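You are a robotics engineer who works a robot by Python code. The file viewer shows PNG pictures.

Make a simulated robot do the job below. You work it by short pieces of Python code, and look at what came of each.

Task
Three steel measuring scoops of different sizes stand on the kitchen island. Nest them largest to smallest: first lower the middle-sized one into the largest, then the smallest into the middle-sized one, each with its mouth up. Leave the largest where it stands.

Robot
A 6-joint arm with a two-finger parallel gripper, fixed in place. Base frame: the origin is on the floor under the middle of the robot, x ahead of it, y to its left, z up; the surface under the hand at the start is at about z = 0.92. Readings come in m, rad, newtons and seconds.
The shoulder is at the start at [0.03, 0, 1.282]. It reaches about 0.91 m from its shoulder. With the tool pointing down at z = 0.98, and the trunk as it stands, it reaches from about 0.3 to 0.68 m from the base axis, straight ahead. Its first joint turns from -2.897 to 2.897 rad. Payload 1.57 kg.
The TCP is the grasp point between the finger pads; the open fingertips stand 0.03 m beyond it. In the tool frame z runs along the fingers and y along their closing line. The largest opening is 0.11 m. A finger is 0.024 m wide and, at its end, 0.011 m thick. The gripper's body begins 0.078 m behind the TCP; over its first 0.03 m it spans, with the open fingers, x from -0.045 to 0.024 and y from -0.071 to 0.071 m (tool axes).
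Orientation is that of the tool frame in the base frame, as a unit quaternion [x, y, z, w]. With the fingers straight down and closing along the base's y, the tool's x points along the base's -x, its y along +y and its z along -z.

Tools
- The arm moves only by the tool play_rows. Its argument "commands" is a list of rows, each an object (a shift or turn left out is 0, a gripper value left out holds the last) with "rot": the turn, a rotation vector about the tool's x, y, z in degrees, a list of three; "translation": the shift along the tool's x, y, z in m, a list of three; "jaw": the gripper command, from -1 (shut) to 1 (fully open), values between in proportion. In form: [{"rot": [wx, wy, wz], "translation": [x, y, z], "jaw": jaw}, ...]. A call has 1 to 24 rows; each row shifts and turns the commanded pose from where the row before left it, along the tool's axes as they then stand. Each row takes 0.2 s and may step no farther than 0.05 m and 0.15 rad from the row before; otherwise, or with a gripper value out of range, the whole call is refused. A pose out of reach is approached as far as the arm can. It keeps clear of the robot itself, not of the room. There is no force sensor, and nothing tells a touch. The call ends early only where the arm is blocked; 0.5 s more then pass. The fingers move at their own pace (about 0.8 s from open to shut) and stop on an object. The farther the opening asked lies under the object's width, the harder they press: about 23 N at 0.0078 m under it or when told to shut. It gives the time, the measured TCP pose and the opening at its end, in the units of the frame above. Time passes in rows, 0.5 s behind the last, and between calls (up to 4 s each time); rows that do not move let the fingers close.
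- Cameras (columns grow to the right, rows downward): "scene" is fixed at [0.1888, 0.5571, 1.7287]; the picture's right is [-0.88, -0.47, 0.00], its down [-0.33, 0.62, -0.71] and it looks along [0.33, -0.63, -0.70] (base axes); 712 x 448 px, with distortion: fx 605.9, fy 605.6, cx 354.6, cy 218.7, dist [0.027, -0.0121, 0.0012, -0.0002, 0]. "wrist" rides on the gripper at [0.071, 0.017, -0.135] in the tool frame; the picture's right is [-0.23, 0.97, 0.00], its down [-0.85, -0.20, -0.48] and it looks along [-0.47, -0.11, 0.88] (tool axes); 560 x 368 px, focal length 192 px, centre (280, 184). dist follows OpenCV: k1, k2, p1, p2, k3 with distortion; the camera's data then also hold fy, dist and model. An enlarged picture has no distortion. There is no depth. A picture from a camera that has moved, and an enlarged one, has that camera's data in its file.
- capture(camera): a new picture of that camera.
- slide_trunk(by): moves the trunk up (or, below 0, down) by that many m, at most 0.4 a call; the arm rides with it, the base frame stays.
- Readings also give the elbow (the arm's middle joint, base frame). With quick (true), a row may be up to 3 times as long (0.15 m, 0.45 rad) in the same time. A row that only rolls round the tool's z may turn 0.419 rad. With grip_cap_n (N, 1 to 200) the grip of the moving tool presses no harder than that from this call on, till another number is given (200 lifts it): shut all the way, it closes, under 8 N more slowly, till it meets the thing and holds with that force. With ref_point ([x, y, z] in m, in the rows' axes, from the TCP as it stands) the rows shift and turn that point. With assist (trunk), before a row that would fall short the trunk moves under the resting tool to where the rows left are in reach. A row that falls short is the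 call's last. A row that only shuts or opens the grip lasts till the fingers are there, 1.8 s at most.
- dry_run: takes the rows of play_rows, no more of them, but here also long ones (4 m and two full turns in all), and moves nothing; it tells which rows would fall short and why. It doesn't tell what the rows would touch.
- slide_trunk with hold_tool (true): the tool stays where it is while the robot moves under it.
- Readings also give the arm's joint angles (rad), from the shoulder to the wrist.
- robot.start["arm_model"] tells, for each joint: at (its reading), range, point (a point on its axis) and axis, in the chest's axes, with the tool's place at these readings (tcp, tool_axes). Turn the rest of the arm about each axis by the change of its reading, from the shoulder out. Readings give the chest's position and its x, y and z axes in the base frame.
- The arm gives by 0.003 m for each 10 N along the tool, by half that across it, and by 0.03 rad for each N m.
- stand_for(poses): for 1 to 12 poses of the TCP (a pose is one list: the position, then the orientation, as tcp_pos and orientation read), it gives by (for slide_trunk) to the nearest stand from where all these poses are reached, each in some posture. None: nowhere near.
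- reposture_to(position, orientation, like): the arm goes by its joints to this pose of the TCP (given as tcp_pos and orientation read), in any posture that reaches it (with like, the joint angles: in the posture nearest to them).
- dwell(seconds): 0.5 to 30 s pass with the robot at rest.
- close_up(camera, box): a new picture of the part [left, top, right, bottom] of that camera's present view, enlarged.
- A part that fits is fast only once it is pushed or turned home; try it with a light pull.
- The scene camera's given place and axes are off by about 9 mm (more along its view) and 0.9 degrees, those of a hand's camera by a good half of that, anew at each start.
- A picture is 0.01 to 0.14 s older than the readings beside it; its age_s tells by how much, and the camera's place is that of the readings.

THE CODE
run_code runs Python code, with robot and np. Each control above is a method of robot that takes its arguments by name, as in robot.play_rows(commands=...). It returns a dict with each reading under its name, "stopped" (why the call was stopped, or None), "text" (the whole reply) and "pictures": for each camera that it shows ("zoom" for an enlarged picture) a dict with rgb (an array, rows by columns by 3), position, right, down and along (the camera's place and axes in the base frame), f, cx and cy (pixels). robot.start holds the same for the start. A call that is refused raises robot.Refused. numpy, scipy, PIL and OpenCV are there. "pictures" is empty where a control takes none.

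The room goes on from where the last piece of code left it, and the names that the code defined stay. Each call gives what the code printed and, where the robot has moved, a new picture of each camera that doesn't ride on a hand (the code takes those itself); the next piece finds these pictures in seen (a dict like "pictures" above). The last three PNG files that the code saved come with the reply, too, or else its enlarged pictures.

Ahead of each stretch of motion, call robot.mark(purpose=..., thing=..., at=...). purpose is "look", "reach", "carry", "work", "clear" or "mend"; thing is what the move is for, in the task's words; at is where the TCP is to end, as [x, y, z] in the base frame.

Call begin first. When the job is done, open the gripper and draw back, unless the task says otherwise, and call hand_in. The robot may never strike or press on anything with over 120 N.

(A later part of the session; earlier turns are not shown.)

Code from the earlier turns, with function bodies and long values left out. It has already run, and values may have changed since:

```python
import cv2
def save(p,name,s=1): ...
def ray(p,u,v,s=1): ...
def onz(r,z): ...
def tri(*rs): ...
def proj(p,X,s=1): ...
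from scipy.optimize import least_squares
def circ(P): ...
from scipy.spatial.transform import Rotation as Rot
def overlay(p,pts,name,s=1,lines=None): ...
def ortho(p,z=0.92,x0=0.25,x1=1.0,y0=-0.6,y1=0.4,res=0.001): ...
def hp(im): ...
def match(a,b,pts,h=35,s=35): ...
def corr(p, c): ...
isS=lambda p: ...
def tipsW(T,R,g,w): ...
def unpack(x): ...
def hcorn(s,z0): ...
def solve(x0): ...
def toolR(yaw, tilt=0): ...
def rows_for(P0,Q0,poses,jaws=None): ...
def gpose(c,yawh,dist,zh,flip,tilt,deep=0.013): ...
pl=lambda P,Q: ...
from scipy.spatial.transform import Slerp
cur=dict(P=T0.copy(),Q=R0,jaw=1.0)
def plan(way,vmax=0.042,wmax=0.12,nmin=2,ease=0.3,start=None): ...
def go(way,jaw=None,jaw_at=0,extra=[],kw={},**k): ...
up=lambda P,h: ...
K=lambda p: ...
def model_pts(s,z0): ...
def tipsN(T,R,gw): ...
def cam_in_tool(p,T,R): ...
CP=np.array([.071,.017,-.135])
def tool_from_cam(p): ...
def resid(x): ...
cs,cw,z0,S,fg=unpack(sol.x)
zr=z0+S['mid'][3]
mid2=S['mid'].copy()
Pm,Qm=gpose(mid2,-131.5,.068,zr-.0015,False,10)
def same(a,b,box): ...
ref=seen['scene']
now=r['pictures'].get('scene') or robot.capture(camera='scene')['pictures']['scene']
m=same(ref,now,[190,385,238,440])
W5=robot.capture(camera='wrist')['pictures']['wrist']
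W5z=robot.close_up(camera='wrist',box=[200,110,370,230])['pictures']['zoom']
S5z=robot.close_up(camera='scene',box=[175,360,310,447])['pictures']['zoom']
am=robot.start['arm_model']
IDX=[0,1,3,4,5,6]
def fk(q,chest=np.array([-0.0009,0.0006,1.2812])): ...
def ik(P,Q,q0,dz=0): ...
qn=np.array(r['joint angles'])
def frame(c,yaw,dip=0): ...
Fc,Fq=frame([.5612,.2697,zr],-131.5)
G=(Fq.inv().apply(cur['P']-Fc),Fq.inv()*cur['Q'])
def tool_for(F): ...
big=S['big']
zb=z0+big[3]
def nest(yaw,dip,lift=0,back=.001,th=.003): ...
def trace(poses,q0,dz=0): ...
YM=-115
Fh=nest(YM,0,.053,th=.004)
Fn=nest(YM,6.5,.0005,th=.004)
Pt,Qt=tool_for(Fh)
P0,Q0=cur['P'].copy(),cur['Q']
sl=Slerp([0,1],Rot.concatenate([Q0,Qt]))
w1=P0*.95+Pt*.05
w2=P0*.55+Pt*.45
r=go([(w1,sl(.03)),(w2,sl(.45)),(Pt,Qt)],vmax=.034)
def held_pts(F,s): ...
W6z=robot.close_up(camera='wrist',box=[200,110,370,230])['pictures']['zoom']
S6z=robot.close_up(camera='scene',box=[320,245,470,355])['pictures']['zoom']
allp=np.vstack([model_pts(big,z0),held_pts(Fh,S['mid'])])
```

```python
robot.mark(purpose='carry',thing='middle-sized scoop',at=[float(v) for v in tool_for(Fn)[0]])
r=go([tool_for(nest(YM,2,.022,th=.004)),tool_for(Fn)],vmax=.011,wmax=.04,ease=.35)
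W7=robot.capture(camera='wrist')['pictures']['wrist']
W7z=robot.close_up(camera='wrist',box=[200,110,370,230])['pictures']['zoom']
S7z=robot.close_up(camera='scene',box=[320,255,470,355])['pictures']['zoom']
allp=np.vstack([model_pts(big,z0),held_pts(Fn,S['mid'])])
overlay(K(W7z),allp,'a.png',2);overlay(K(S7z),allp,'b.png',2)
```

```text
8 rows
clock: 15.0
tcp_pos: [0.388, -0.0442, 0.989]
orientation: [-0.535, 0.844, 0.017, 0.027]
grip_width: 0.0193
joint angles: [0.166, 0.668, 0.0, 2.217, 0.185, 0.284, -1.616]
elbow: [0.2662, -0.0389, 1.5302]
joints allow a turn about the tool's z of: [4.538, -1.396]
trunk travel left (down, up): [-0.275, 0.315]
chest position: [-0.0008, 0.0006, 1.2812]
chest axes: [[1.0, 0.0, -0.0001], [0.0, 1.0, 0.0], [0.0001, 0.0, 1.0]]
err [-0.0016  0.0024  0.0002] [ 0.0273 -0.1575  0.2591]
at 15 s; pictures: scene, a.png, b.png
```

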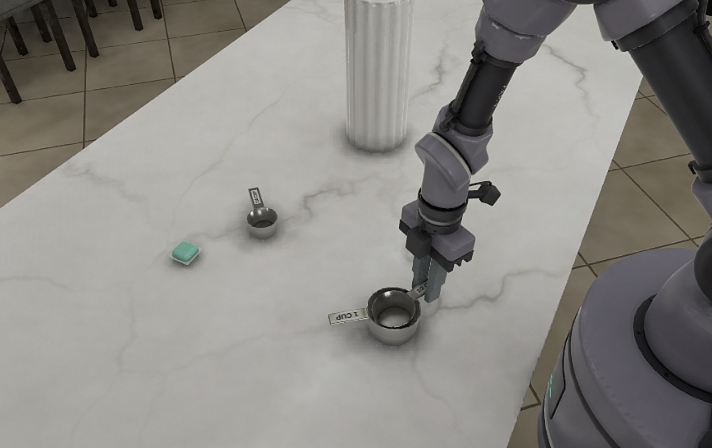

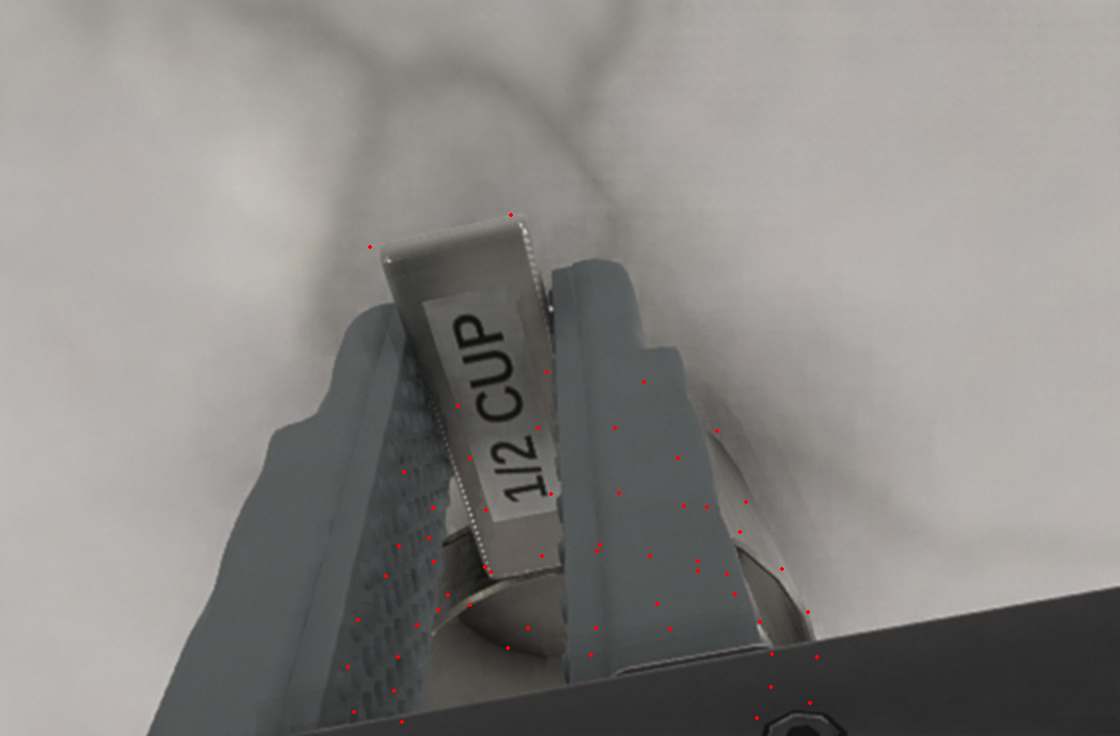

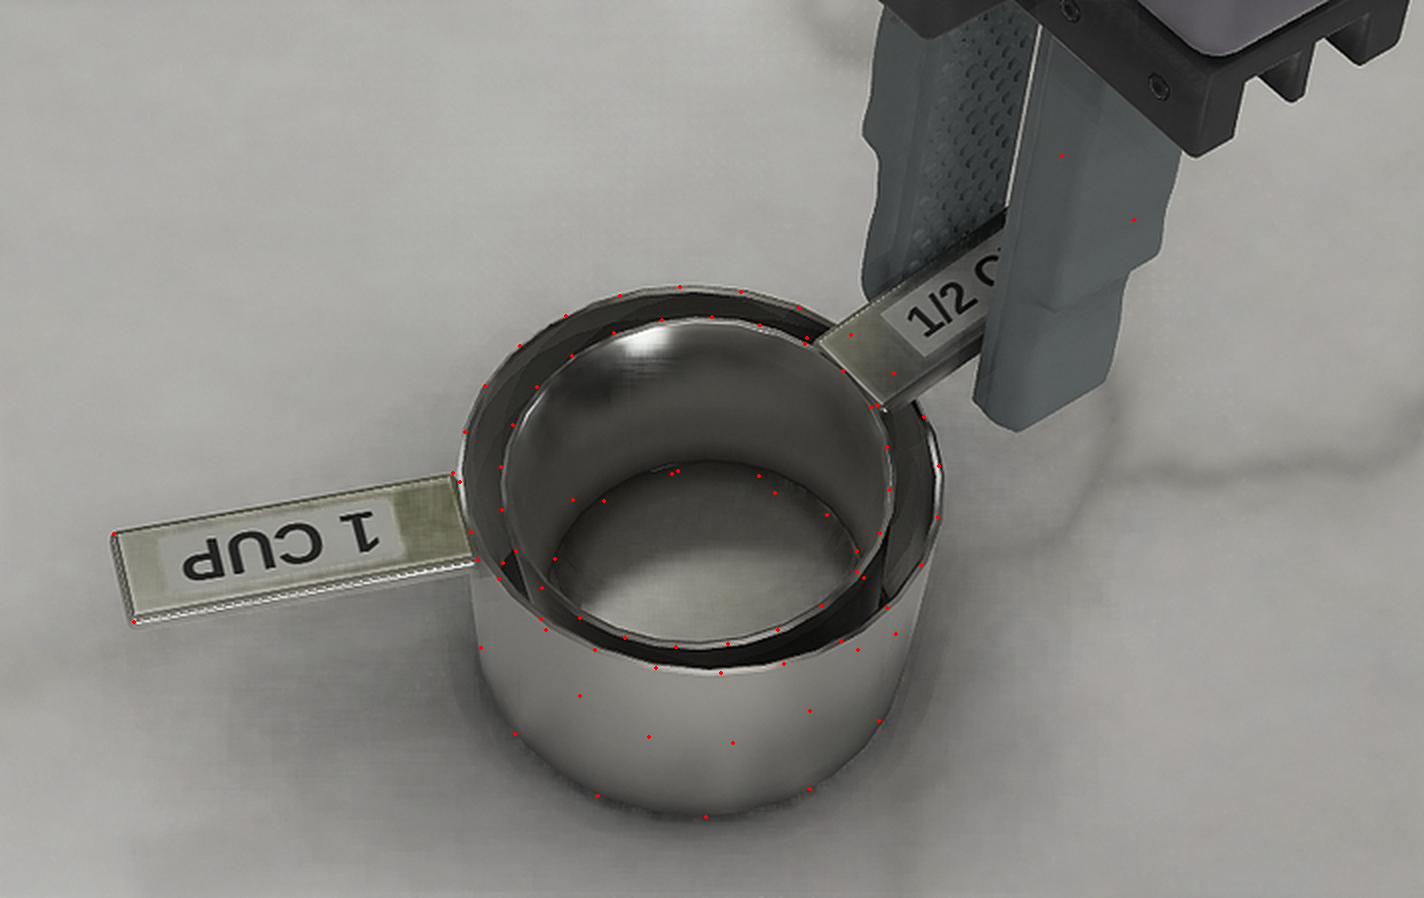

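```python
qn=np.array(r['joint angles'])
sm=S['small'];ys=np.degrees(sm[5]);zs=z0+sm[3]
Ps_,Qs_=gpose(sm,ys,.067,zs-.002,True,36,deep=.012)
Ph=Ps_-Qs_.apply([0,0,.05]);P0,Q0=cur['P'].copy(),cur['Q']
sl=Slerp([0,1],Rot.concatenate([Q0,Qs_]))
w1=up(P0,.045);w2=P0*.5+Ph*.5;w2[2]=1.06
way=[(w1,Q0),(w2,sl(.55)),(Ph,Qs_)]
poses,rows=plan(way,vmax=.04,wmax=.135,ease=.2)
print(len(rows));print(trace(poses+[(Ps_,Qs_)],qn).round(3))
print(robot.dry_run(commands=rows_for(P0,Q0,way+[(Ps_,Qs_)]))['text'])
```

```text
25
[[ 0.17   0.659  2.21   0.152  0.304 -1.601  0.   ]
 [ 0.17   0.624  2.215  0.121  0.338 -1.586  0.   ]
 [ 0.17   0.57   2.22   0.078  0.394 -1.57   0.   ]
 [ 0.17   0.537  2.221  0.054  0.431 -1.564  0.   ]
 [ 0.171  0.526  2.215  0.054  0.441 -1.548  0.   ]
 [ 0.173  0.519  2.201  0.067  0.44  -1.508  0.   ]
 [ 0.174  0.519  2.181  0.089  0.427 -1.442  0.   ]
 [ 0.173  0.526  2.154  0.113  0.403 -1.349  0.   ]
 [ 0.168  0.538  2.122  0.129  0.37  -1.225  0.   ]
 [ 0.16   0.555  2.085  0.124  0.33  -1.064  0.   ]
 [ 0.147  0.578  2.044  0.078  0.288 -0.855  0.   ]
 [ 0.132  0.605  1.997 -0.028  0.253 -0.591  0.   ]
 [ 0.115  0.635  1.946 -0.196  0.231 -0.279  0.   ]
 [ 0.098  0.667  1.892 -0.388  0.23   0.035  0.   ]
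 [ 0.083  0.702  1.835 -0.566  0.243  0.312  0.   ]
 [ 0.068  0.745  1.769 -0.723  0.27   0.561  0.   ]
 [ 0.052  0.795  1.694 -0.844  0.309  0.767  0.   ]
 [ 0.038  0.853  1.606 -0.928  0.358  0.927  0.   ]
 [ 0.024  0.919  1.505 -0.978  0.418  1.046  0.   ]
 [ 0.011  0.994  1.386 -1.002  0.488  1.129  0.   ]
 [-0.     1.07   1.261 -1.006  0.562  1.177  0.   ]
 [-0.008  1.137  1.146 -1.002  0.627  1.197  0.   ]
 [-0.013  1.191  1.051 -0.995  0.681  1.201  0.   ]
 [-0.016  1.226  0.987 -0.989  0.716  1.199  0.   ]
 [-0.017  1.239  0.965 -0.987  0.729  1.198  0.   ]
 [ 0.016  1.427  0.692 -0.917  0.779  1.054  0.   ]]
every row is in reach
at 15 s; pictures: scene
```

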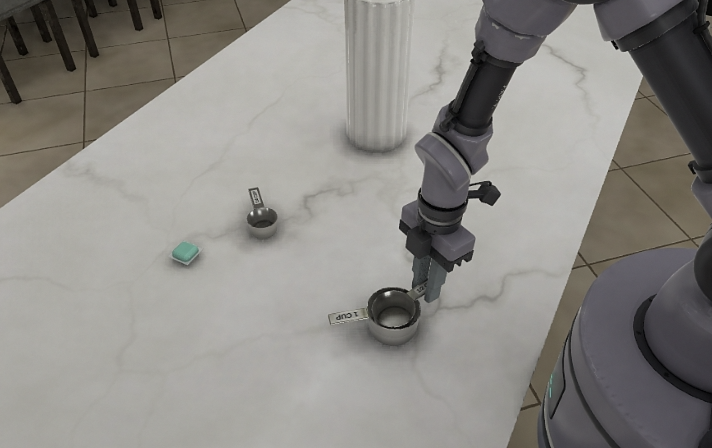

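```python
robot.mark(purpose='clear',thing='middle-sized scoop',at=[float(v) for v in w1])
poses,rows=plan([(w1,Q0)],vmax=.02)
r=robot.play_rows(commands=[dict(jaw=-0.05)]+rows);cur['P']=w1.copy();print(r['text'])
robot.mark(purpose='reach',thing='smallest scoop',at=[float(v) for v in Ps_])
w2=w1*.5+Ph*.5;w2[2]=1.055
r=go([(w2,sl(.55)),(Ph,Qs_)],vmax=.04,wmax=.135,ease=.22)
W8=robot.capture(camera='wrist')['pictures']['wrist']
W8z=robot.close_up(camera='wrist',box=[170,50,400,210])['pictures']['zoom']
S8z=robot.close_up(camera='scene',box=[320,255,470,355])['pictures']['zoom']
S8s=robot.close_up(camera='scene',box=[205,160,330,250])['pictures']['zoom']
allp=np.vstack([model_pts(sm,z0),tipsN(*tool_from_cam(W8),r['grip_width'])])
overlay(K(W8z),allp,'a.png',2);overlay(K(S8s),allp,'b.png',1.5)
overlay(K(S8z),np.vstack([model_pts(big,z0),held_pts(Fn,S['mid'])[:24]]),'c.png',2)
```

```text
clock: 16.8
tcp_pos: [0.3895, -0.0448, 1.0343]
orientation: [-0.534, 0.845, 0.017, 0.027]
grip_width: 0.0521
joint angles: [0.168, 0.539, 0.0, 2.229, 0.07, 0.417, -1.567]
elbow: [0.2351, -0.0361, 1.5586]
joints allow a turn about the tool's z of: [4.538, -1.396]
trunk travel left (down, up): [-0.275, 0.315]
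chest position: [-0.0009, 0.0005, 1.2812]
chest axes: [[1.0, 0.0, 0.0], [0.0, 1.0, 0.0001], [0.0, -0.0001, 1.0]]
19 rows
clock: 20.9
tcp_pos: [0.7435, -0.0901, 1.0056]
orientation: [0.363, 0.88, -0.117, 0.284]
grip_width: 0.0521
joint angles: [-0.016, 1.232, 0.0, 0.972, -0.981, 0.73, 1.192]
elbow: [0.3649, 0.004, 1.3609]
joints allow a turn about the tool's z of: [1.745, -4.189]
trunk travel left (down, up): [-0.275, 0.315]
chest position: [-0.0009, 0.0008, 1.2812]
chest axes: [[1.0, 0.0, 0.0], [0.0, 1.0, -0.0001], [0.0, 0.0001, 1.0]]
err [-0.0004 -0.0004  0.0016] [0.0439 0.2336 0.0865]
at 21 s; pictures: scene, a.png, b.png, c.png
```

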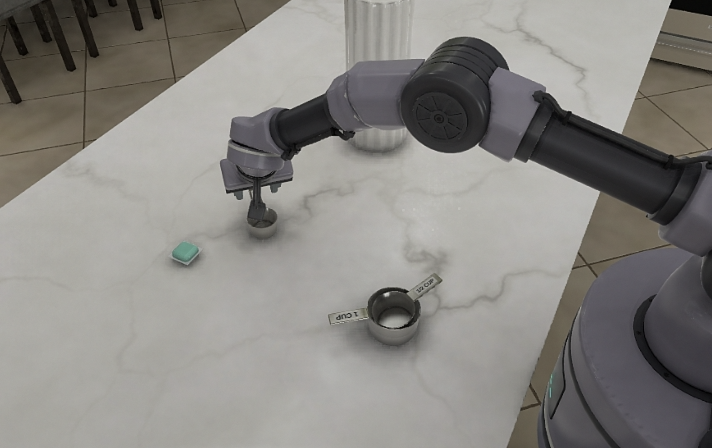

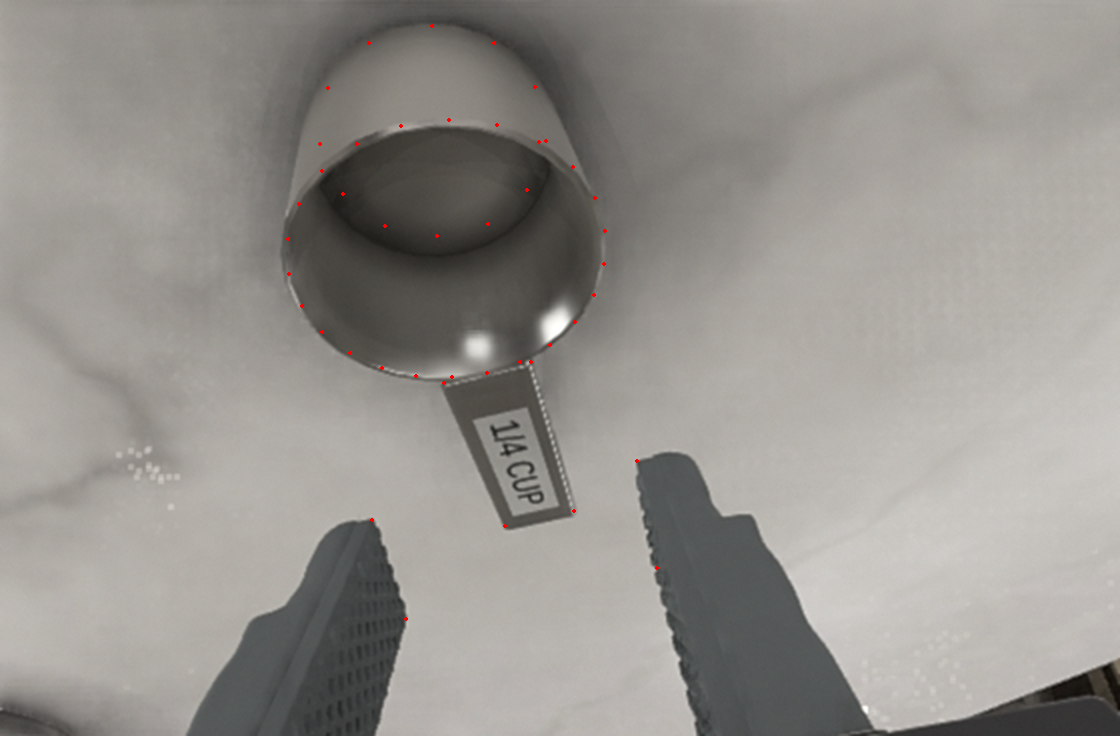

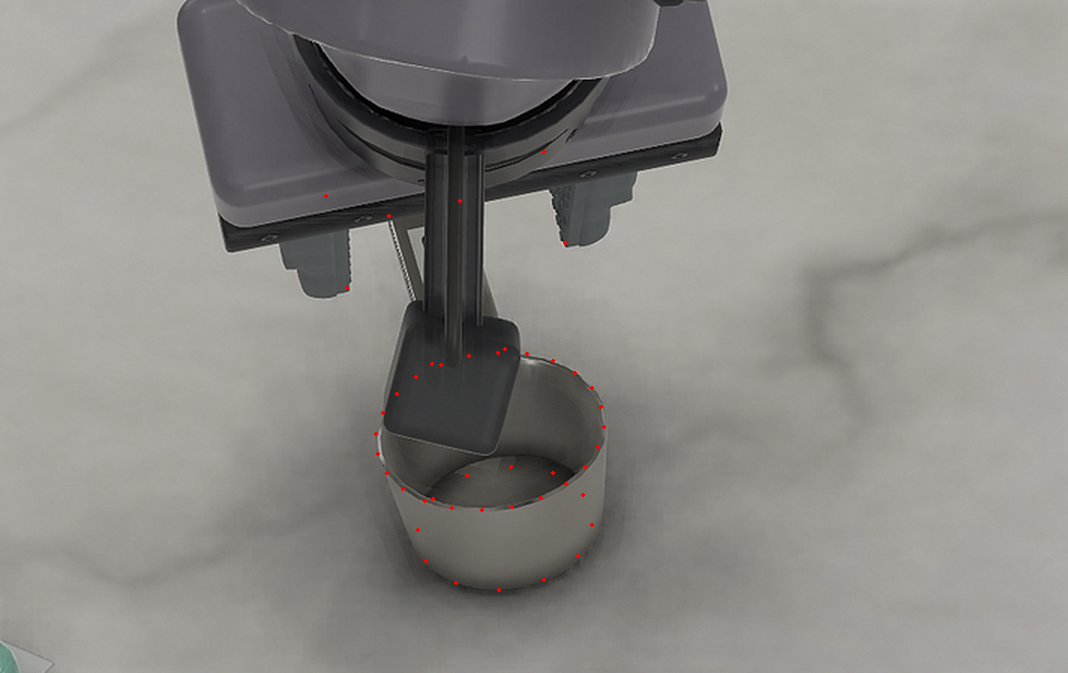

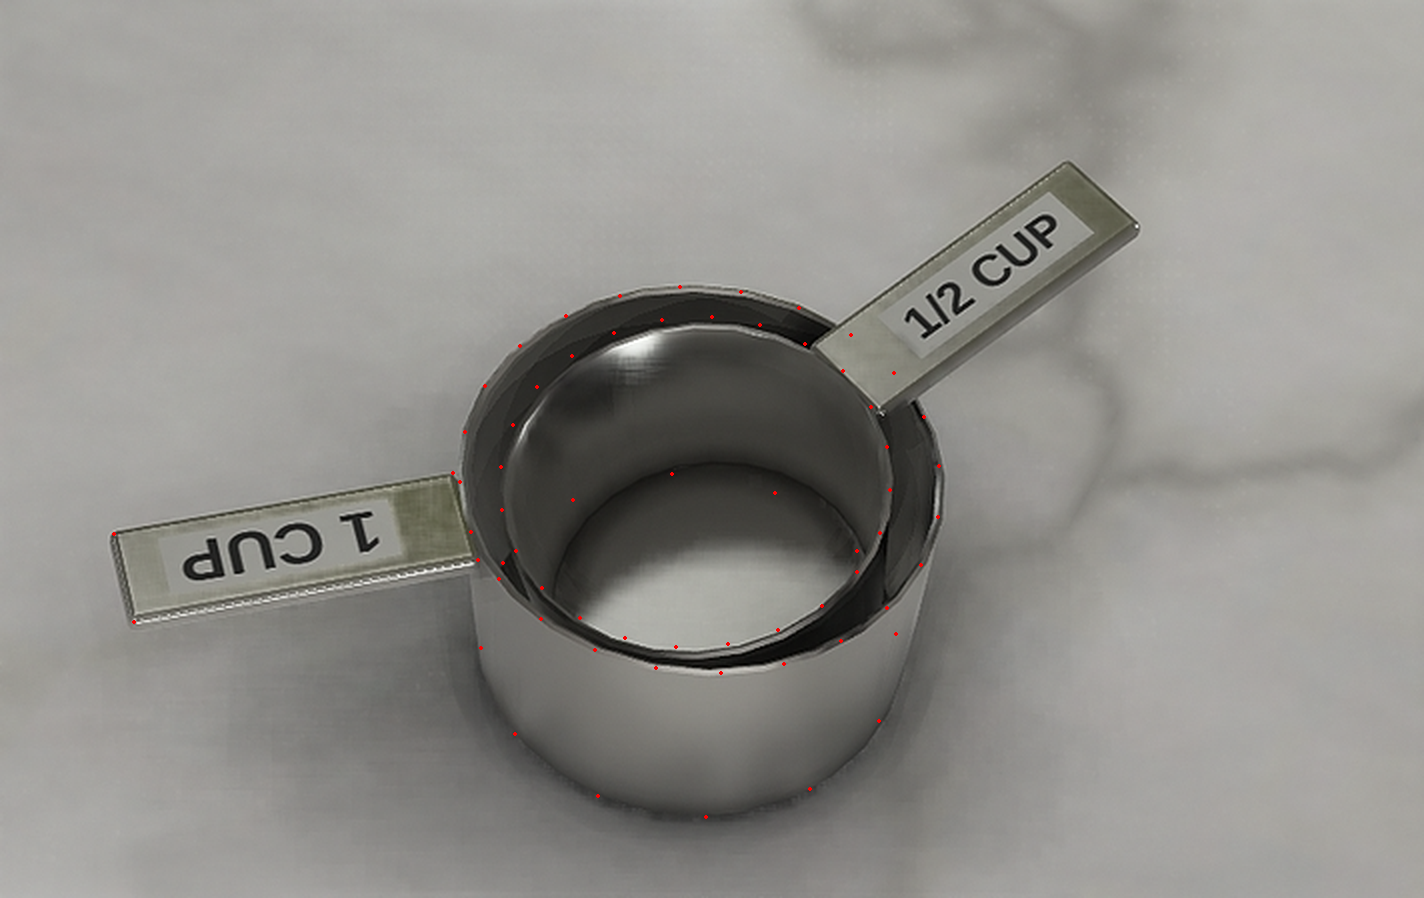

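```python
robot.mark(purpose='reach',thing='smallest scoop',at=[float(v) for v in Ps_])
r=go([(Ps_,Qs_)],vmax=.015)
W9=robot.capture(camera='wrist')['pictures']['wrist']
hc=np.array([sm[0],sm[1]])+.055*np.array([np.cos(sm[5]),np.sin(sm[5])])
oo=lambda p,m:cv2.cvtColor(ortho(K(p),zs,hc[0]-m,hc[0]+m-1e-6,hc[1]-m,hc[1]+m-1e-6,.0005),cv2.COLOR_RGB2GRAY).astype(np.float32)
c=cv2.matchTemplate(oo(W9,.02),oo(W8,.012),cv2.TM_CCOEFF_NORMED);k=np.array(np.unravel_index(c.argmax(),c.shape))-16
print(c.max(),k*.0005)
if c.max()>.6 and abs(k).max()<=7:
    r=robot.play_rows(commands=[dict(jaw=-1.0)]);print(r['text'])
W9=robot.capture(camera='wrist')['pictures']['wrist']
W9z=robot.close_up(camera='wrist',box=[160,50,400,210])['pictures']['zoom']
allp=np.vstack([model_pts(sm,z0),tipsN(*tool_from_cam(W9),r['grip_width'])])
overlay(K(W9z),allp,'a.png',2)
```

```text
5 rows
clock: 22.4
tcp_pos: [0.7656, -0.1096, 0.9639]
orientation: [0.362, 0.88, -0.118, 0.284]
grip_width: 0.0521
joint angles: [0.016, 1.424, 0.0, 0.7, -0.916, 0.777, 1.056]
elbow: [0.3765, -0.0031, 1.2974]
joints allow a turn about the tool's z of: [1.92, -4.014]
trunk travel left (down, up): [-0.275, 0.315]
chest position: [-0.0009, 0.0006, 1.2812]
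chest axes: [[1.0, 0.0, 0.0], [0.0, 1.0, 0.0], [0.0, 0.0, 1.0]]
err [0.0008 0.0008 0.0003] [ 0.1119  0.1787 -0.0471]
0.93182105 [-0.0015  0.003 ]
clock: 23.1
tcp_pos: [0.7655, -0.1096, 0.9634]
orientation: [0.361, 0.881, -0.116, 0.285]
grip_width: 0.0193
joint angles: [0.016, 1.424, 0.0, 0.7, -0.916, 0.775, 1.058]
elbow: [0.3765, -0.0031, 1.2974]
joints allow a turn about the tool's z of: [1.92, -4.014]
trunk travel left (down, up): [-0.275, 0.315]
chest position: [-0.0009, 0.0006, 1.2812]
chest axes: [[1.0, 0.0, 0.0], [0.0, 1.0, 0.0], [0.0, 0.0, 1.0]]
at 23 s; pictures: scene, a.png
```

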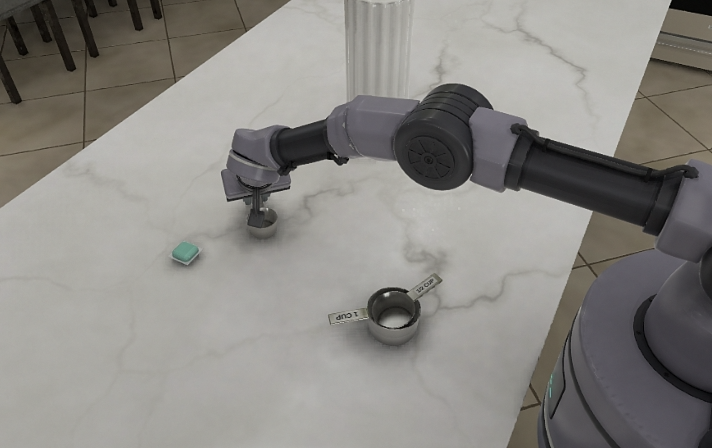

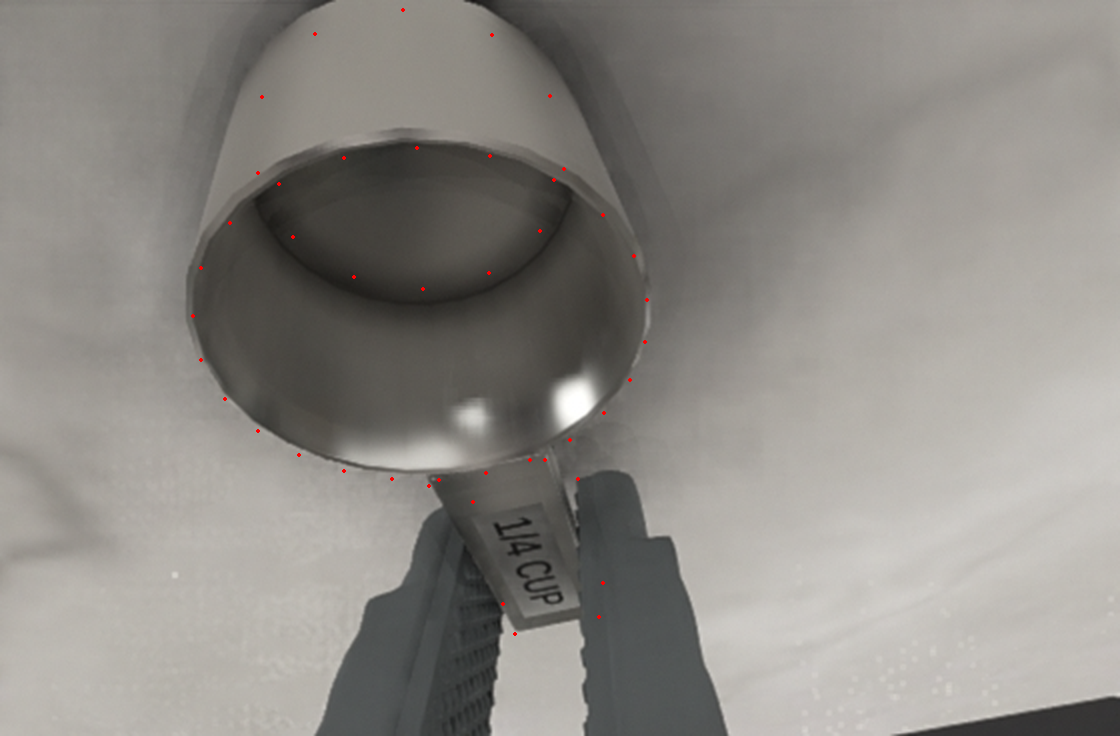

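```python
def fit_pose(obs,s,F0,extra=None,prior=(.003,.1)):
    def mk(x): return F0[0]+x[:3],F0[1]*Rot.from_rotvec(x[3:])
    def f(x):
        c,q=mk(x);n=q.apply([0,0,1]);out=[x[:3]/prior[0],x[3:]/prior[1]]
        for kind,p,sc,dat in obs:
            P=[]
            for a in dat:
                o,d=ray(p,*a,sc);P.append(q.inv().apply(o+d*((c-o)@n)/(d@n)-c))
            P=np.array(P)
            if kind=='rim': out.append((np.linalg.norm(P[:,:2],axis=1)-s[2])/.0005)
            else:
                out.append((abs(P[:,1])-s[7]/2)/.0005);out.append((P[P[:,0]>.06,0]-s[6])/.0007)
        if extra: out.append(extra(c,q))
        return np.concatenate(out)
    so=least_squares(f,np.zeros(6),x_scale=.001);print('rms',np.sqrt(np.mean(so.fun**2)),so.x);return mk(so.x)
def onrim(c,q):
    p=c+q.apply([.0405,0,-.004]);return np.array([(p[2]-zb)/.0007])
Fm=fit_pose([('rim',K(S8z),2,[(504,490),(515,430),(560,369),(620,337),(700,323),(770,332),(893,480),(881,545),(840,599),(770,641),(690,657),(610,639),(545,596),(514,545)]),
 ('han',K(S8z),2,[(1068,162),(1140,225),(814,346),(882,410)])],S['mid'],Fn,onrim)
print(Fm[0],Fm[1].as_euler('ZYX',degrees=True),big[:2],zb)
print('mid lowest',min((Fm[0]+Fm[1].apply([[-S['mid'][4],0,-S['mid'][3]]]))[:,2])-z0)
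# smallest scoop in the grip (tool frame from the camera's own pose, so reading noise drops out)
T9,R9=tool_from_cam(W9);print(T9-cur['P'])
F9=fit_pose([('rim',K(W9z),2,[(186,305),(198,250),(235,197),(300,153),(410,128),(500,143),(570,178),(625,232),(651,300),(638,365),(600,413),(550,447),(430,473),(360,468),(290,446),(230,400),(197,355)]),
 ('han',K(W9z),2,[(428,478),(552,451),(517,631)])],sm,frame([sm[0],sm[1],zs],ys),prior=(.003,.02))
print(F9[0],F9[1].as_euler('ZYX',degrees=True))
print('G by camera',F9[1].inv().apply(T9-F9[0]),(F9[1].inv()*R9).as_euler('ZYX',degrees=True))
Fs0=frame([sm[0],sm[1],zs],ys)
print('G by plan',Fs0[1].inv().apply(cur['P']-Fs0[0]),(Fs0[1].inv()*cur['Q']).as_euler('ZYX',degrees=True))
```

```text
rms 0.47592433078159524 [-0.0008  0.0005 -0.0008  0.0071 -0.0105 -0.0101]
[0.4181 0.0163 0.9648] [-115.5851   -7.1017    0.4768] [0.4184 0.0147] 0.965818063640439
mid lowest 0.0038927518422802176
[-0.0007  0.0016 -0.0008]
rms 0.5220605040291838 [-0.0011  0.0018  0.0005  0.0094  0.0004  0.0073]
[ 0.7236 -0.0689  0.9515] [-44.3125   0.0188   0.5391]
G by camera [ 0.0569 -0.0002  0.0113] [-179.893    35.8612 -179.3423]
G by plan [ 0.0564 -0.      0.0126] [180.  36. 180.]
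at 23 s; pictures: none, as the robot has not moved
```

```python
G=(np.array([.0567,-.0001,.012]),Fs0[1].inv()*cur['Q'])
aa=np.linspace(0,2*np.pi,720,endpoint=False);E=np.stack([np.cos(aa),np.sin(aa),0*aa],1)
md=S['mid']
rimB=np.vstack([np.array([big[0],big[1],zb])+E*q for q in(.040,.0416)]);rimM=np.vstack([Fm[0]+Fm[1].apply(E*q) for q in(.0323,.0338)])
def clear(F,th=.0037):
    out=[]
    for rim in(rimB,rimM):
        L=F[1].inv().apply(rim-F[0]);m=(L[:,0]>.02)&(abs(L[:,1])<.0096);out.append((-th-L[m,2]).min())
    bot=Fm[1].inv().apply(F[0]+F[1].apply(E*.0235-[0,0,sm[3]])-Fm[0]);top=Fm[1].inv().apply(F[0]+F[1].apply(E*sm[2])-Fm[0])
    out.append(bot[:,2].min()+md[3]-.003)
    inner=lambda z:.0323+np.minimum(z,0)/md[3]*.004
    for p in(bot,top): out.append((inner(p[:,2])-np.linalg.norm(p[:,:2],axis=1)).min())
    return np.array(out)
def sframe(yaw,dip,roll,x,y,z): return np.array([x,y,z]),Rot.from_euler('ZYX',[yaw,-dip,roll],degrees=True)
from scipy.optimize import minimize
res={}
for yaw in(-45,-35,-25,-15):
    mkF=lambda v:sframe(yaw,v[0],v[1],Fm[0][0]+v[2]*.001,Fm[0][1]+v[3]*.001,zb+v[4]*.001)
    so=minimize(lambda v:1000*(mkF(v)[0]+mkF(v)[1].apply([.012,0,-.015]))[2]-960,[5,0,0,0,3],method='SLSQP',constraints=dict(type='ineq',fun=lambda v:1000*clear(mkF(v))-[0.3,0.3,1,2,2]),options=dict(eps=.02))
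    F=mkF(so.x);res[yaw]=so.x
    print(yaw,so.x,'tilt',np.degrees(np.arccos(F[1].apply([0,0,1])[2])),clear(F)*1000)
```

```text
-45 [ 9.8796 -6.291  -0.3754  2.325  -1.2917] tilt 11.695767678595463 [1.1855 0.2941 1.     3.1288 1.9996]
Traceback (most recent call last):
  File "code24", line 19, in <module>
    so=minimize(lambda v:1000*(mkF(v)[0]+mkF(v)[1].apply([.012,0,-.015]))[2]-960,[5,0,0,0,3],method='SLSQP',constraints=dict(type='ineq',fun=lambda v:1000*clear(mkF(v))-[0.3,0.3,1,2,2]),options=dict(eps=.02))
  File "code24", line 19, in <lambda>
    so=minimize(lambda v:1000*(mkF(v)[0]+mkF(v)[1].apply([.012,0,-.015]))[2]-960,[5,0,0,0,3],method='SLSQP',constraints=dict(type='ineq',fun=lambda v:1000*clear(mkF(v))-[0.3,0.3,1,2,2]),options=dict(eps=.02))
                                                                                                                                                           ~~~~~^^^^^^^^
  File "code24", line 8, in clear
    L=F[1].inv().apply(rim-F[0]);m=(L[:,0]>.02)&(abs(L[:,1])<.0096);out.append((-th-L[m,2]).min())
                                                                               ~~~~~~~~~~~~~~~~^^
ValueError: zero-size array to reduction operation minimum which has no identity
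at 23 s; pictures: none, as the robot has not moved
```

```python
for yaw in(-45,-35,-25,-15):
    mkF=lambda v:sframe(yaw,v[0],v[1],Fm[0][0]+v[2]*.001,Fm[0][1]+v[3]*.001,zb+v[4]*.001)
    so=minimize(lambda v:1000*(mkF(v)[0]+mkF(v)[1].apply([.012,0,-.015]))[2]-960+.05*(v[2]**2+v[3]**2),[5,0,0,0,3],method='SLSQP',bounds=[(0,15),(-9,9),(-3,3),(-3,3),(-6,8)],constraints=dict(type='ineq',fun=lambda v:1000*clear(mkF(v))-[0.3,0.3,1,2.5,2.5]),options=dict(eps=.02))
    F=mkF(so.x);res[yaw]=F
    print(yaw,so.x,'tilt',np.degrees(np.arccos(F[1].apply([0,0,1])[2])),clear(F)*1000)
    P,Q=tool_for(F)
    q,e=ik(P,Q,np.array(r['joint angles']));print('  q',q,e,'cam',P+Q.apply(CP))
    fing=P+Q.apply([[x,y,z] for x in(-.012,.012) for y in(-.04,-.021,-.0096,.0096,.021,.04) for z in np.linspace(-.05,.03,33)])
    hb=np.array([big[0],big[1],zb])+Rot.from_euler('z',big[5]).apply([[x,y,0] for x in np.linspace(.04,.102,20) for y in(-.0096,.0096)])
    hm=Fm[0]+Fm[1].apply([[x,y,0] for x in np.linspace(.034,.095,20) for y in(-.0096,.0096)])
    from scipy.spatial.distance import cdist
    print('  finger gaps',cdist(fing,rimB).min(),cdist(fing,hb).min(),cdist(fing,hm).min())
```

```text
-45 [ 9.9704 -6.4174 -0.3118  1.5342 -1.174 ] tilt 11.83953559095058 [1.2376 0.2989 1.     2.8817 2.8002]
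  q [-0.3563  0.891   0.      2.2038 -2.0764  0.9284  2.6809] 2.7825861174545866e-07 cam [0.3708 0.1012 1.0267]
  finger gaps 0.009688379914770163 0.02624302536651432 0.021022568214877305
-35 [ 8.8337 -6.6139 -0.2205  1.5969 -1.1697] tilt 11.019554265081663 [0.3    0.3    1.     2.4987 2.7591]
  q [-0.3268  0.876   0.      2.2647 -2.3145  0.9205  2.7364] 2.978276321508708e-07 cam [0.3583 0.0913 1.0284]
  finger gaps 0.009437729614746948 0.020227002918395236 0.027445467334296522
-25 [ 7.8229 -4.4543 -1.1434  1.0835 -0.8385] tilt 8.99521312280541 [0.3    0.3    1.     2.5    2.8325]
  q [-0.2657  0.8595  0.      2.3391 -2.6384  0.9438  2.8367] 2.9552485235034083e-07 cam [0.3452 0.0762 1.0313]
  finger gaps 0.009147219988518175 0.014238351865406576 0.031708263110659815
-15 [ 6.891  -2.8943 -1.6486  0.321  -0.4302] tilt 7.471420254583021 [0.3    0.5257 1.     2.5    2.7558]
  q [-0.1905  0.8487  0.      2.3863 -2.9309  0.9716  2.8716] 2.7751114144144775e-07 cam [0.336  0.0598 1.0337]
  finger gaps 0.009071352407697469 0.0073023901484617895 0.0361635344319104
at 23 s; pictures: none, as the robot has not moved
```

```python
YS=-35
Fsn=sframe(YS,8.0,-5.5,Fm[0][0]-.0002,Fm[0][1]+.0012,zb-.0003);print(clear(Fsn)*1000)
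Fsh=sframe(YS,3,-2,Fm[0][0]-.0003,Fm[0][1]+.0005,zb+.054)
Pt,Qt=tool_for(Fsh);P0,Q0=cur['P'].copy(),cur['Q']
sl=Slerp([0,1],Rot.concatenate([Q0,Qt]))
w1=P0*.94+Pt*.06;w1[2]=P0[2]+.035
w2=P0*.5+Pt*.5;w2[2]=Pt[2]+.008
way=[(w1,sl(.03)),(w2,sl(.5)),(Pt,Qt)]
poses,rows=plan(way,vmax=.034)
p2,_=plan([tool_for(Fsn)],start=(Pt,Qt),vmax=.012)
t=trace(poses+p2,np.array(r['joint angles']));print(t.round(2))
print(robot.dry_run(commands=rows_for(P0,Q0,way+[tool_for(Fsn)]))['text'])
if abs(t[:,3]).max()<2.75 and abs(t[:,5]).max()<2.92:
    robot.mark(purpose='carry',thing='smallest scoop',at=[float(v) for v in tool_for(Fsn)[0]])
    r=go(way,vmax=.034)
    W10=robot.capture(camera='wrist')['pictures']['wrist']
    W10z=robot.close_up(camera='wrist',box=[120,0,420,200])['pictures']['zoom']
    S10z=robot.close_up(camera='scene',box=[320,245,470,355])['pictures']['zoom']
    allp=np.vstack([model_pts(big,z0),held_pts(Fm,md)[:24],held_pts(Fsh,sm)])
    overlay(K(W10z),allp,'a.png',2);overlay(K(S10z),allp,'b.png',2)
```

```text
[0.7403 0.4307 2.0435 2.6206 3.3336]
[[ 0.02  1.41  0.72 -0.92  0.77  1.07  0.  ]
 [ 0.01  1.36  0.79 -0.94  0.75  1.1   0.  ]
 [ 0.01  1.28  0.9  -0.96  0.72  1.15  0.  ]
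 [ 0.    1.2   1.05 -1.02  0.68  1.24  0.  ]
 [-0.01  1.09  1.25 -1.12  0.61  1.39  0.  ]
 [-0.03  0.98  1.44 -1.26  0.56  1.58  0.  ]
 [-0.05  0.89  1.62 -1.43  0.53  1.78  0.  ]
 [-0.07  0.82  1.77 -1.6   0.52  1.97  0.  ]
 [-0.1   0.77  1.9  -1.77  0.53  2.16  0.  ]
 [-0.13  0.73  2.03 -1.92  0.56  2.32  0.  ]
 [-0.16  0.69  2.14 -2.05  0.59  2.47  0.  ]
 [-0.2   0.67  2.23 -2.14  0.63  2.57  0.  ]
 [-0.22  0.66  2.29 -2.2   0.66  2.64  0.  ]
 [-0.24  0.66  2.32 -2.24  0.68  2.68  0.  ]
 [-0.24  0.66  2.33 -2.25  0.69  2.69  0.  ]
 [-0.25  0.67  2.33 -2.26  0.71  2.7   0.  ]
 [-0.26  0.71  2.32 -2.28  0.75  2.72  0.  ]
 [-0.28  0.76  2.31 -2.31  0.8   2.74  0.  ]
 [-0.29  0.81  2.29 -2.33  0.85  2.76  0.  ]
 [-0.31  0.85  2.28 -2.34  0.89  2.76  0.  ]
 [-0.31  0.87  2.27 -2.34  0.9   2.77  0.  ]]
every row is in reach
15 rows
clock: 26.6
tcp_pos: [0.4638, -0.0149, 1.035]
orientation: [0.28, 0.9, -0.116, 0.314]
grip_width: 0.0195
joint angles: [-0.248, 0.656, 0.0, 2.334, -2.244, 0.695, 2.698]
elbow: [0.2629, 0.0593, 1.5323]
joints allow a turn about the tool's z of: [0.175, -5.585]
trunk travel left (down, up): [-0.275, 0.315]
chest position: [-0.0008, 0.0006, 1.2812]
chest axes: [[1.0, 0.0, -0.0001], [0.0, 1.0, 0.0], [0.0001, 0.0, 1.0]]
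err [-0.0001  0.0002  0.0002] [-0.0043 -0.06    0.1683]
at 27 s; pictures: scene, a.png, b.png
```

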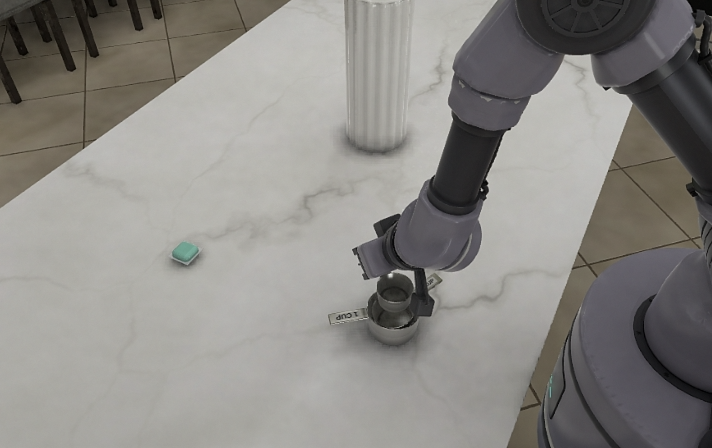

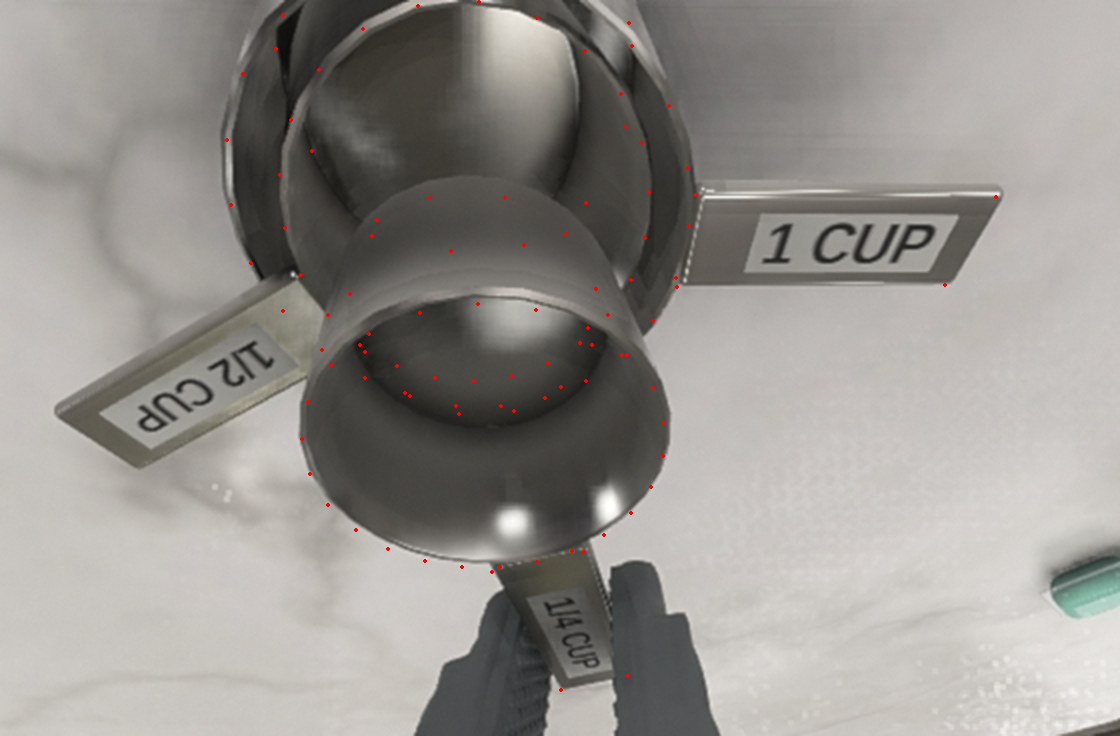

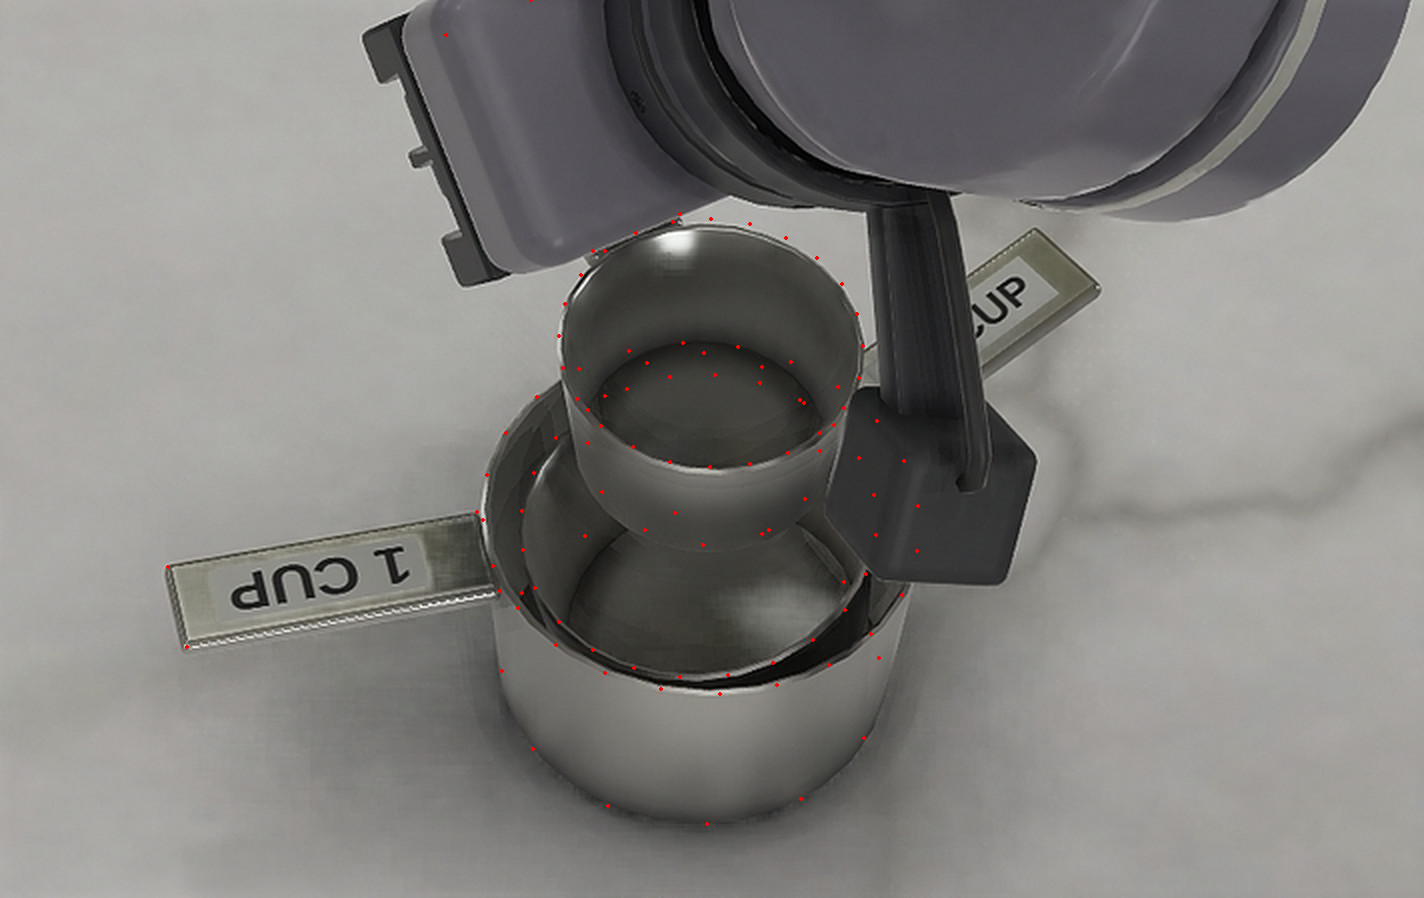

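```python
Fsn=sframe(YS,8.0,-5.5,Fm[0][0]+.0001,Fm[0][1]+.0006,zb-.0003);print(clear(Fsn)*1000)
robot.mark(purpose='carry',thing='smallest scoop',at=[float(v) for v in tool_for(Fsn)[0]])
r=go([tool_for(Fsn)],vmax=.011,wmax=.04,ease=.35)
W11=robot.capture(camera='wrist')['pictures']['wrist']
W11z=robot.close_up(camera='wrist',box=[120,20,420,220])['pictures']['zoom']
S11z=robot.close_up(camera='scene',box=[320,255,470,355])['pictures']['zoom']
allp=np.vstack([model_pts(big,z0)[:24],held_pts(Fm,md)[:24],held_pts(Fsn,sm)[:24]])
overlay(K(W11z),allp,'a.png',2);overlay(K(S11z),allp,'b.png',2)
```

```text
[0.6733 0.2877 1.9882 2.2274 3.9729]
7 rows
clock: 28.1
tcp_pos: [0.4651, -0.0118, 0.9865]
orientation: [0.268, 0.887, -0.156, 0.342]
grip_width: 0.0195
joint angles: [-0.314, 0.862, 0.0, 2.271, -2.33, 0.892, 2.758]
elbow: [0.2998, 0.0889, 1.4769]
joints allow a turn about the tool's z of: [0.175, -5.76]
trunk travel left (down, up): [-0.275, 0.315]
chest position: [-0.001, 0.0007, 1.2812]
chest axes: [[1.0, 0.0, 0.0001], [0.0, 1.0, -0.0001], [-0.0001, 0.0001, 1.0]]
err [0.0016 0.0017 0.0013] [-0.0485  0.1358  0.0717]
at 28 s; pictures: scene, a.png, b.png
```

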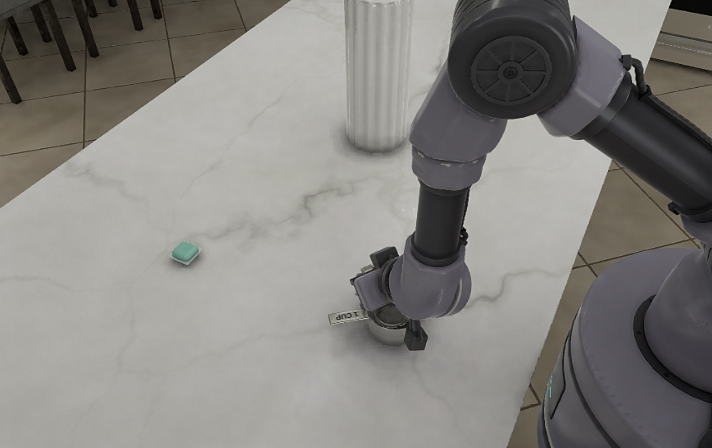

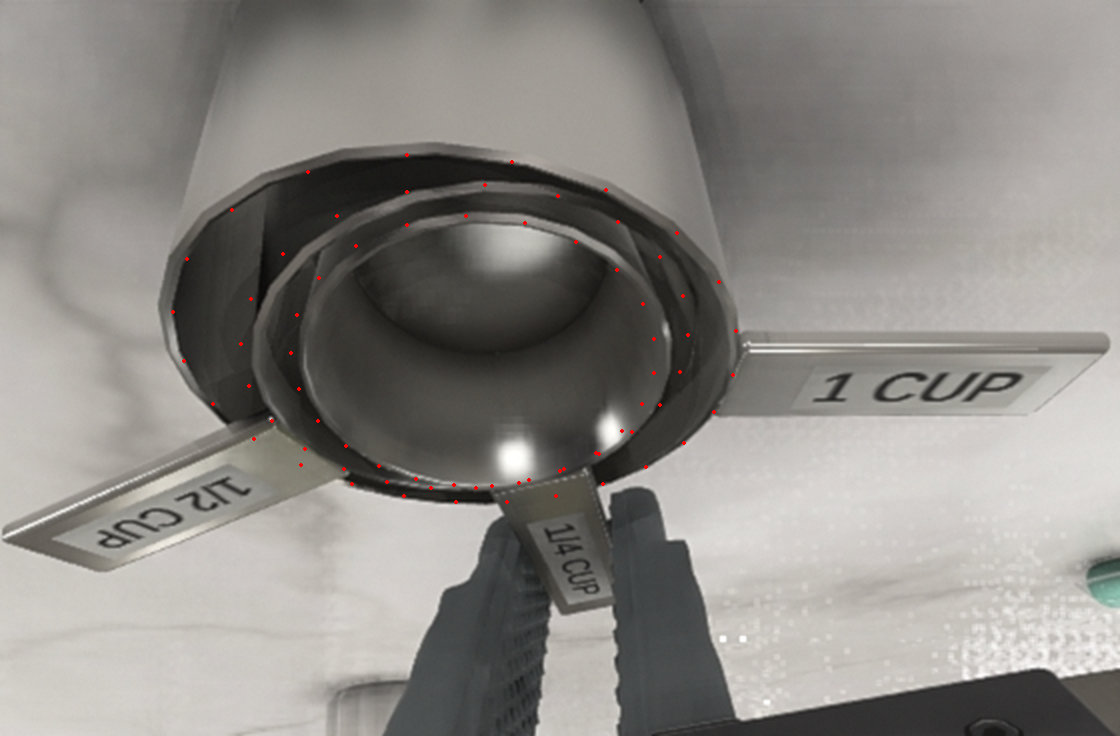

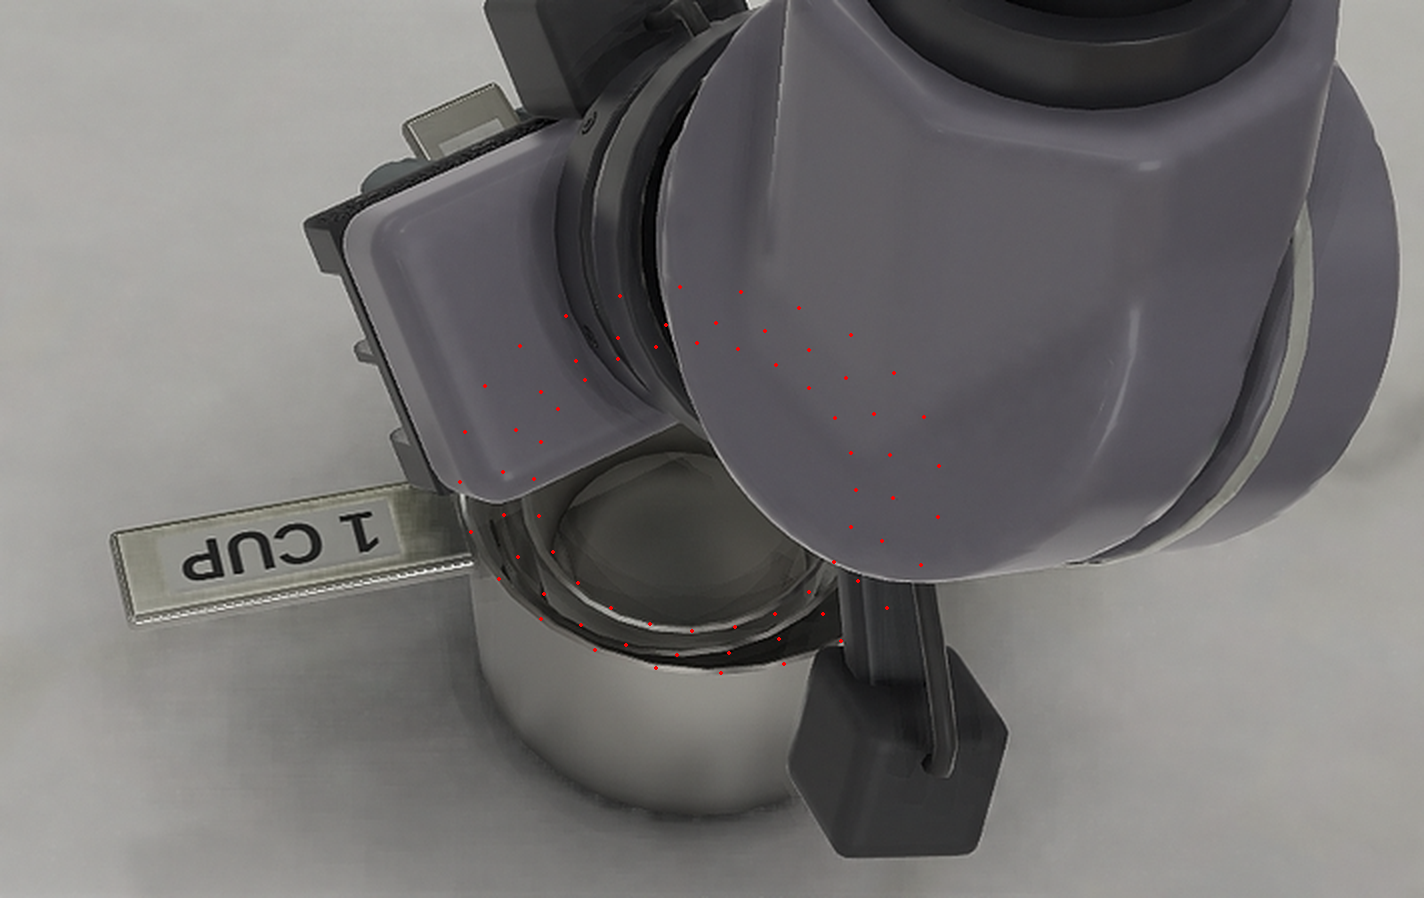

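```python
P0,Q0=cur['P'].copy(),cur['Q']
Pe=np.array([.49,-.08,1.15]);Qe=toolR(150,25)
way=[(up(P0,.05),Q0),(Pe,Qe)]
poses,rows=plan(way,vmax=.032)
rows[5]['jaw']=1.0
rows=[dict(jaw=-0.15)]+rows
print(np.array([p for p,q in poses]));d=robot.dry_run(commands=rows)['text'];print(d)
if 'every row' in d:
    robot.mark(purpose='clear',thing='smallest scoop',at=[float(v) for v in Pe])
    r=robot.play_rows(commands=rows);print(r['text']);cur['P'],cur['Q']=Pe,Qe
    W12z=robot.close_up(camera='wrist',box=[200,10,480,200])['pictures']['zoom']
    S12z=robot.close_up(camera='scene',box=[320,255,470,355])['pictures']['zoom']
    save(W12z,'a.png',2);overlay(K(S12z),model_pts(big,z0),'b.png',2)
```

```text
[[ 0.4635 -0.0135  0.9909]
 [ 0.4635 -0.0135  1.0077]
 [ 0.4635 -0.0135  1.0339]
 [ 0.4648 -0.017   1.0609]
 [ 0.469  -0.0273  1.087 ]
 [ 0.4755 -0.0435  1.112 ]
 [ 0.483  -0.0624  1.1335]
 [ 0.4882 -0.0754  1.146 ]
 [ 0.49   -0.08    1.15  ]]
every row is in reach
clock: 31.1
tcp_pos: [0.4897, -0.0772, 1.1488]
orientation: [0.253, 0.943, -0.058, 0.21]
grip_width: 0.1097
joint angles: [0.07, 0.332, 0.0, 2.142, -0.717, 0.38, 0.916]
elbow: [0.1762, -0.0088, 1.5956]
joints allow a turn about the tool's z of: [2.094, -3.84]
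trunk travel left (down, up): [-0.275, 0.315]
chest position: [-0.0008, 0.0006, 1.2812]
chest axes: [[1.0, 0.0, -0.0001], [0.0, 1.0, 0.0], [0.0001, 0.0, 1.0]]
at 31 s; pictures: scene, a.png, b.png
```

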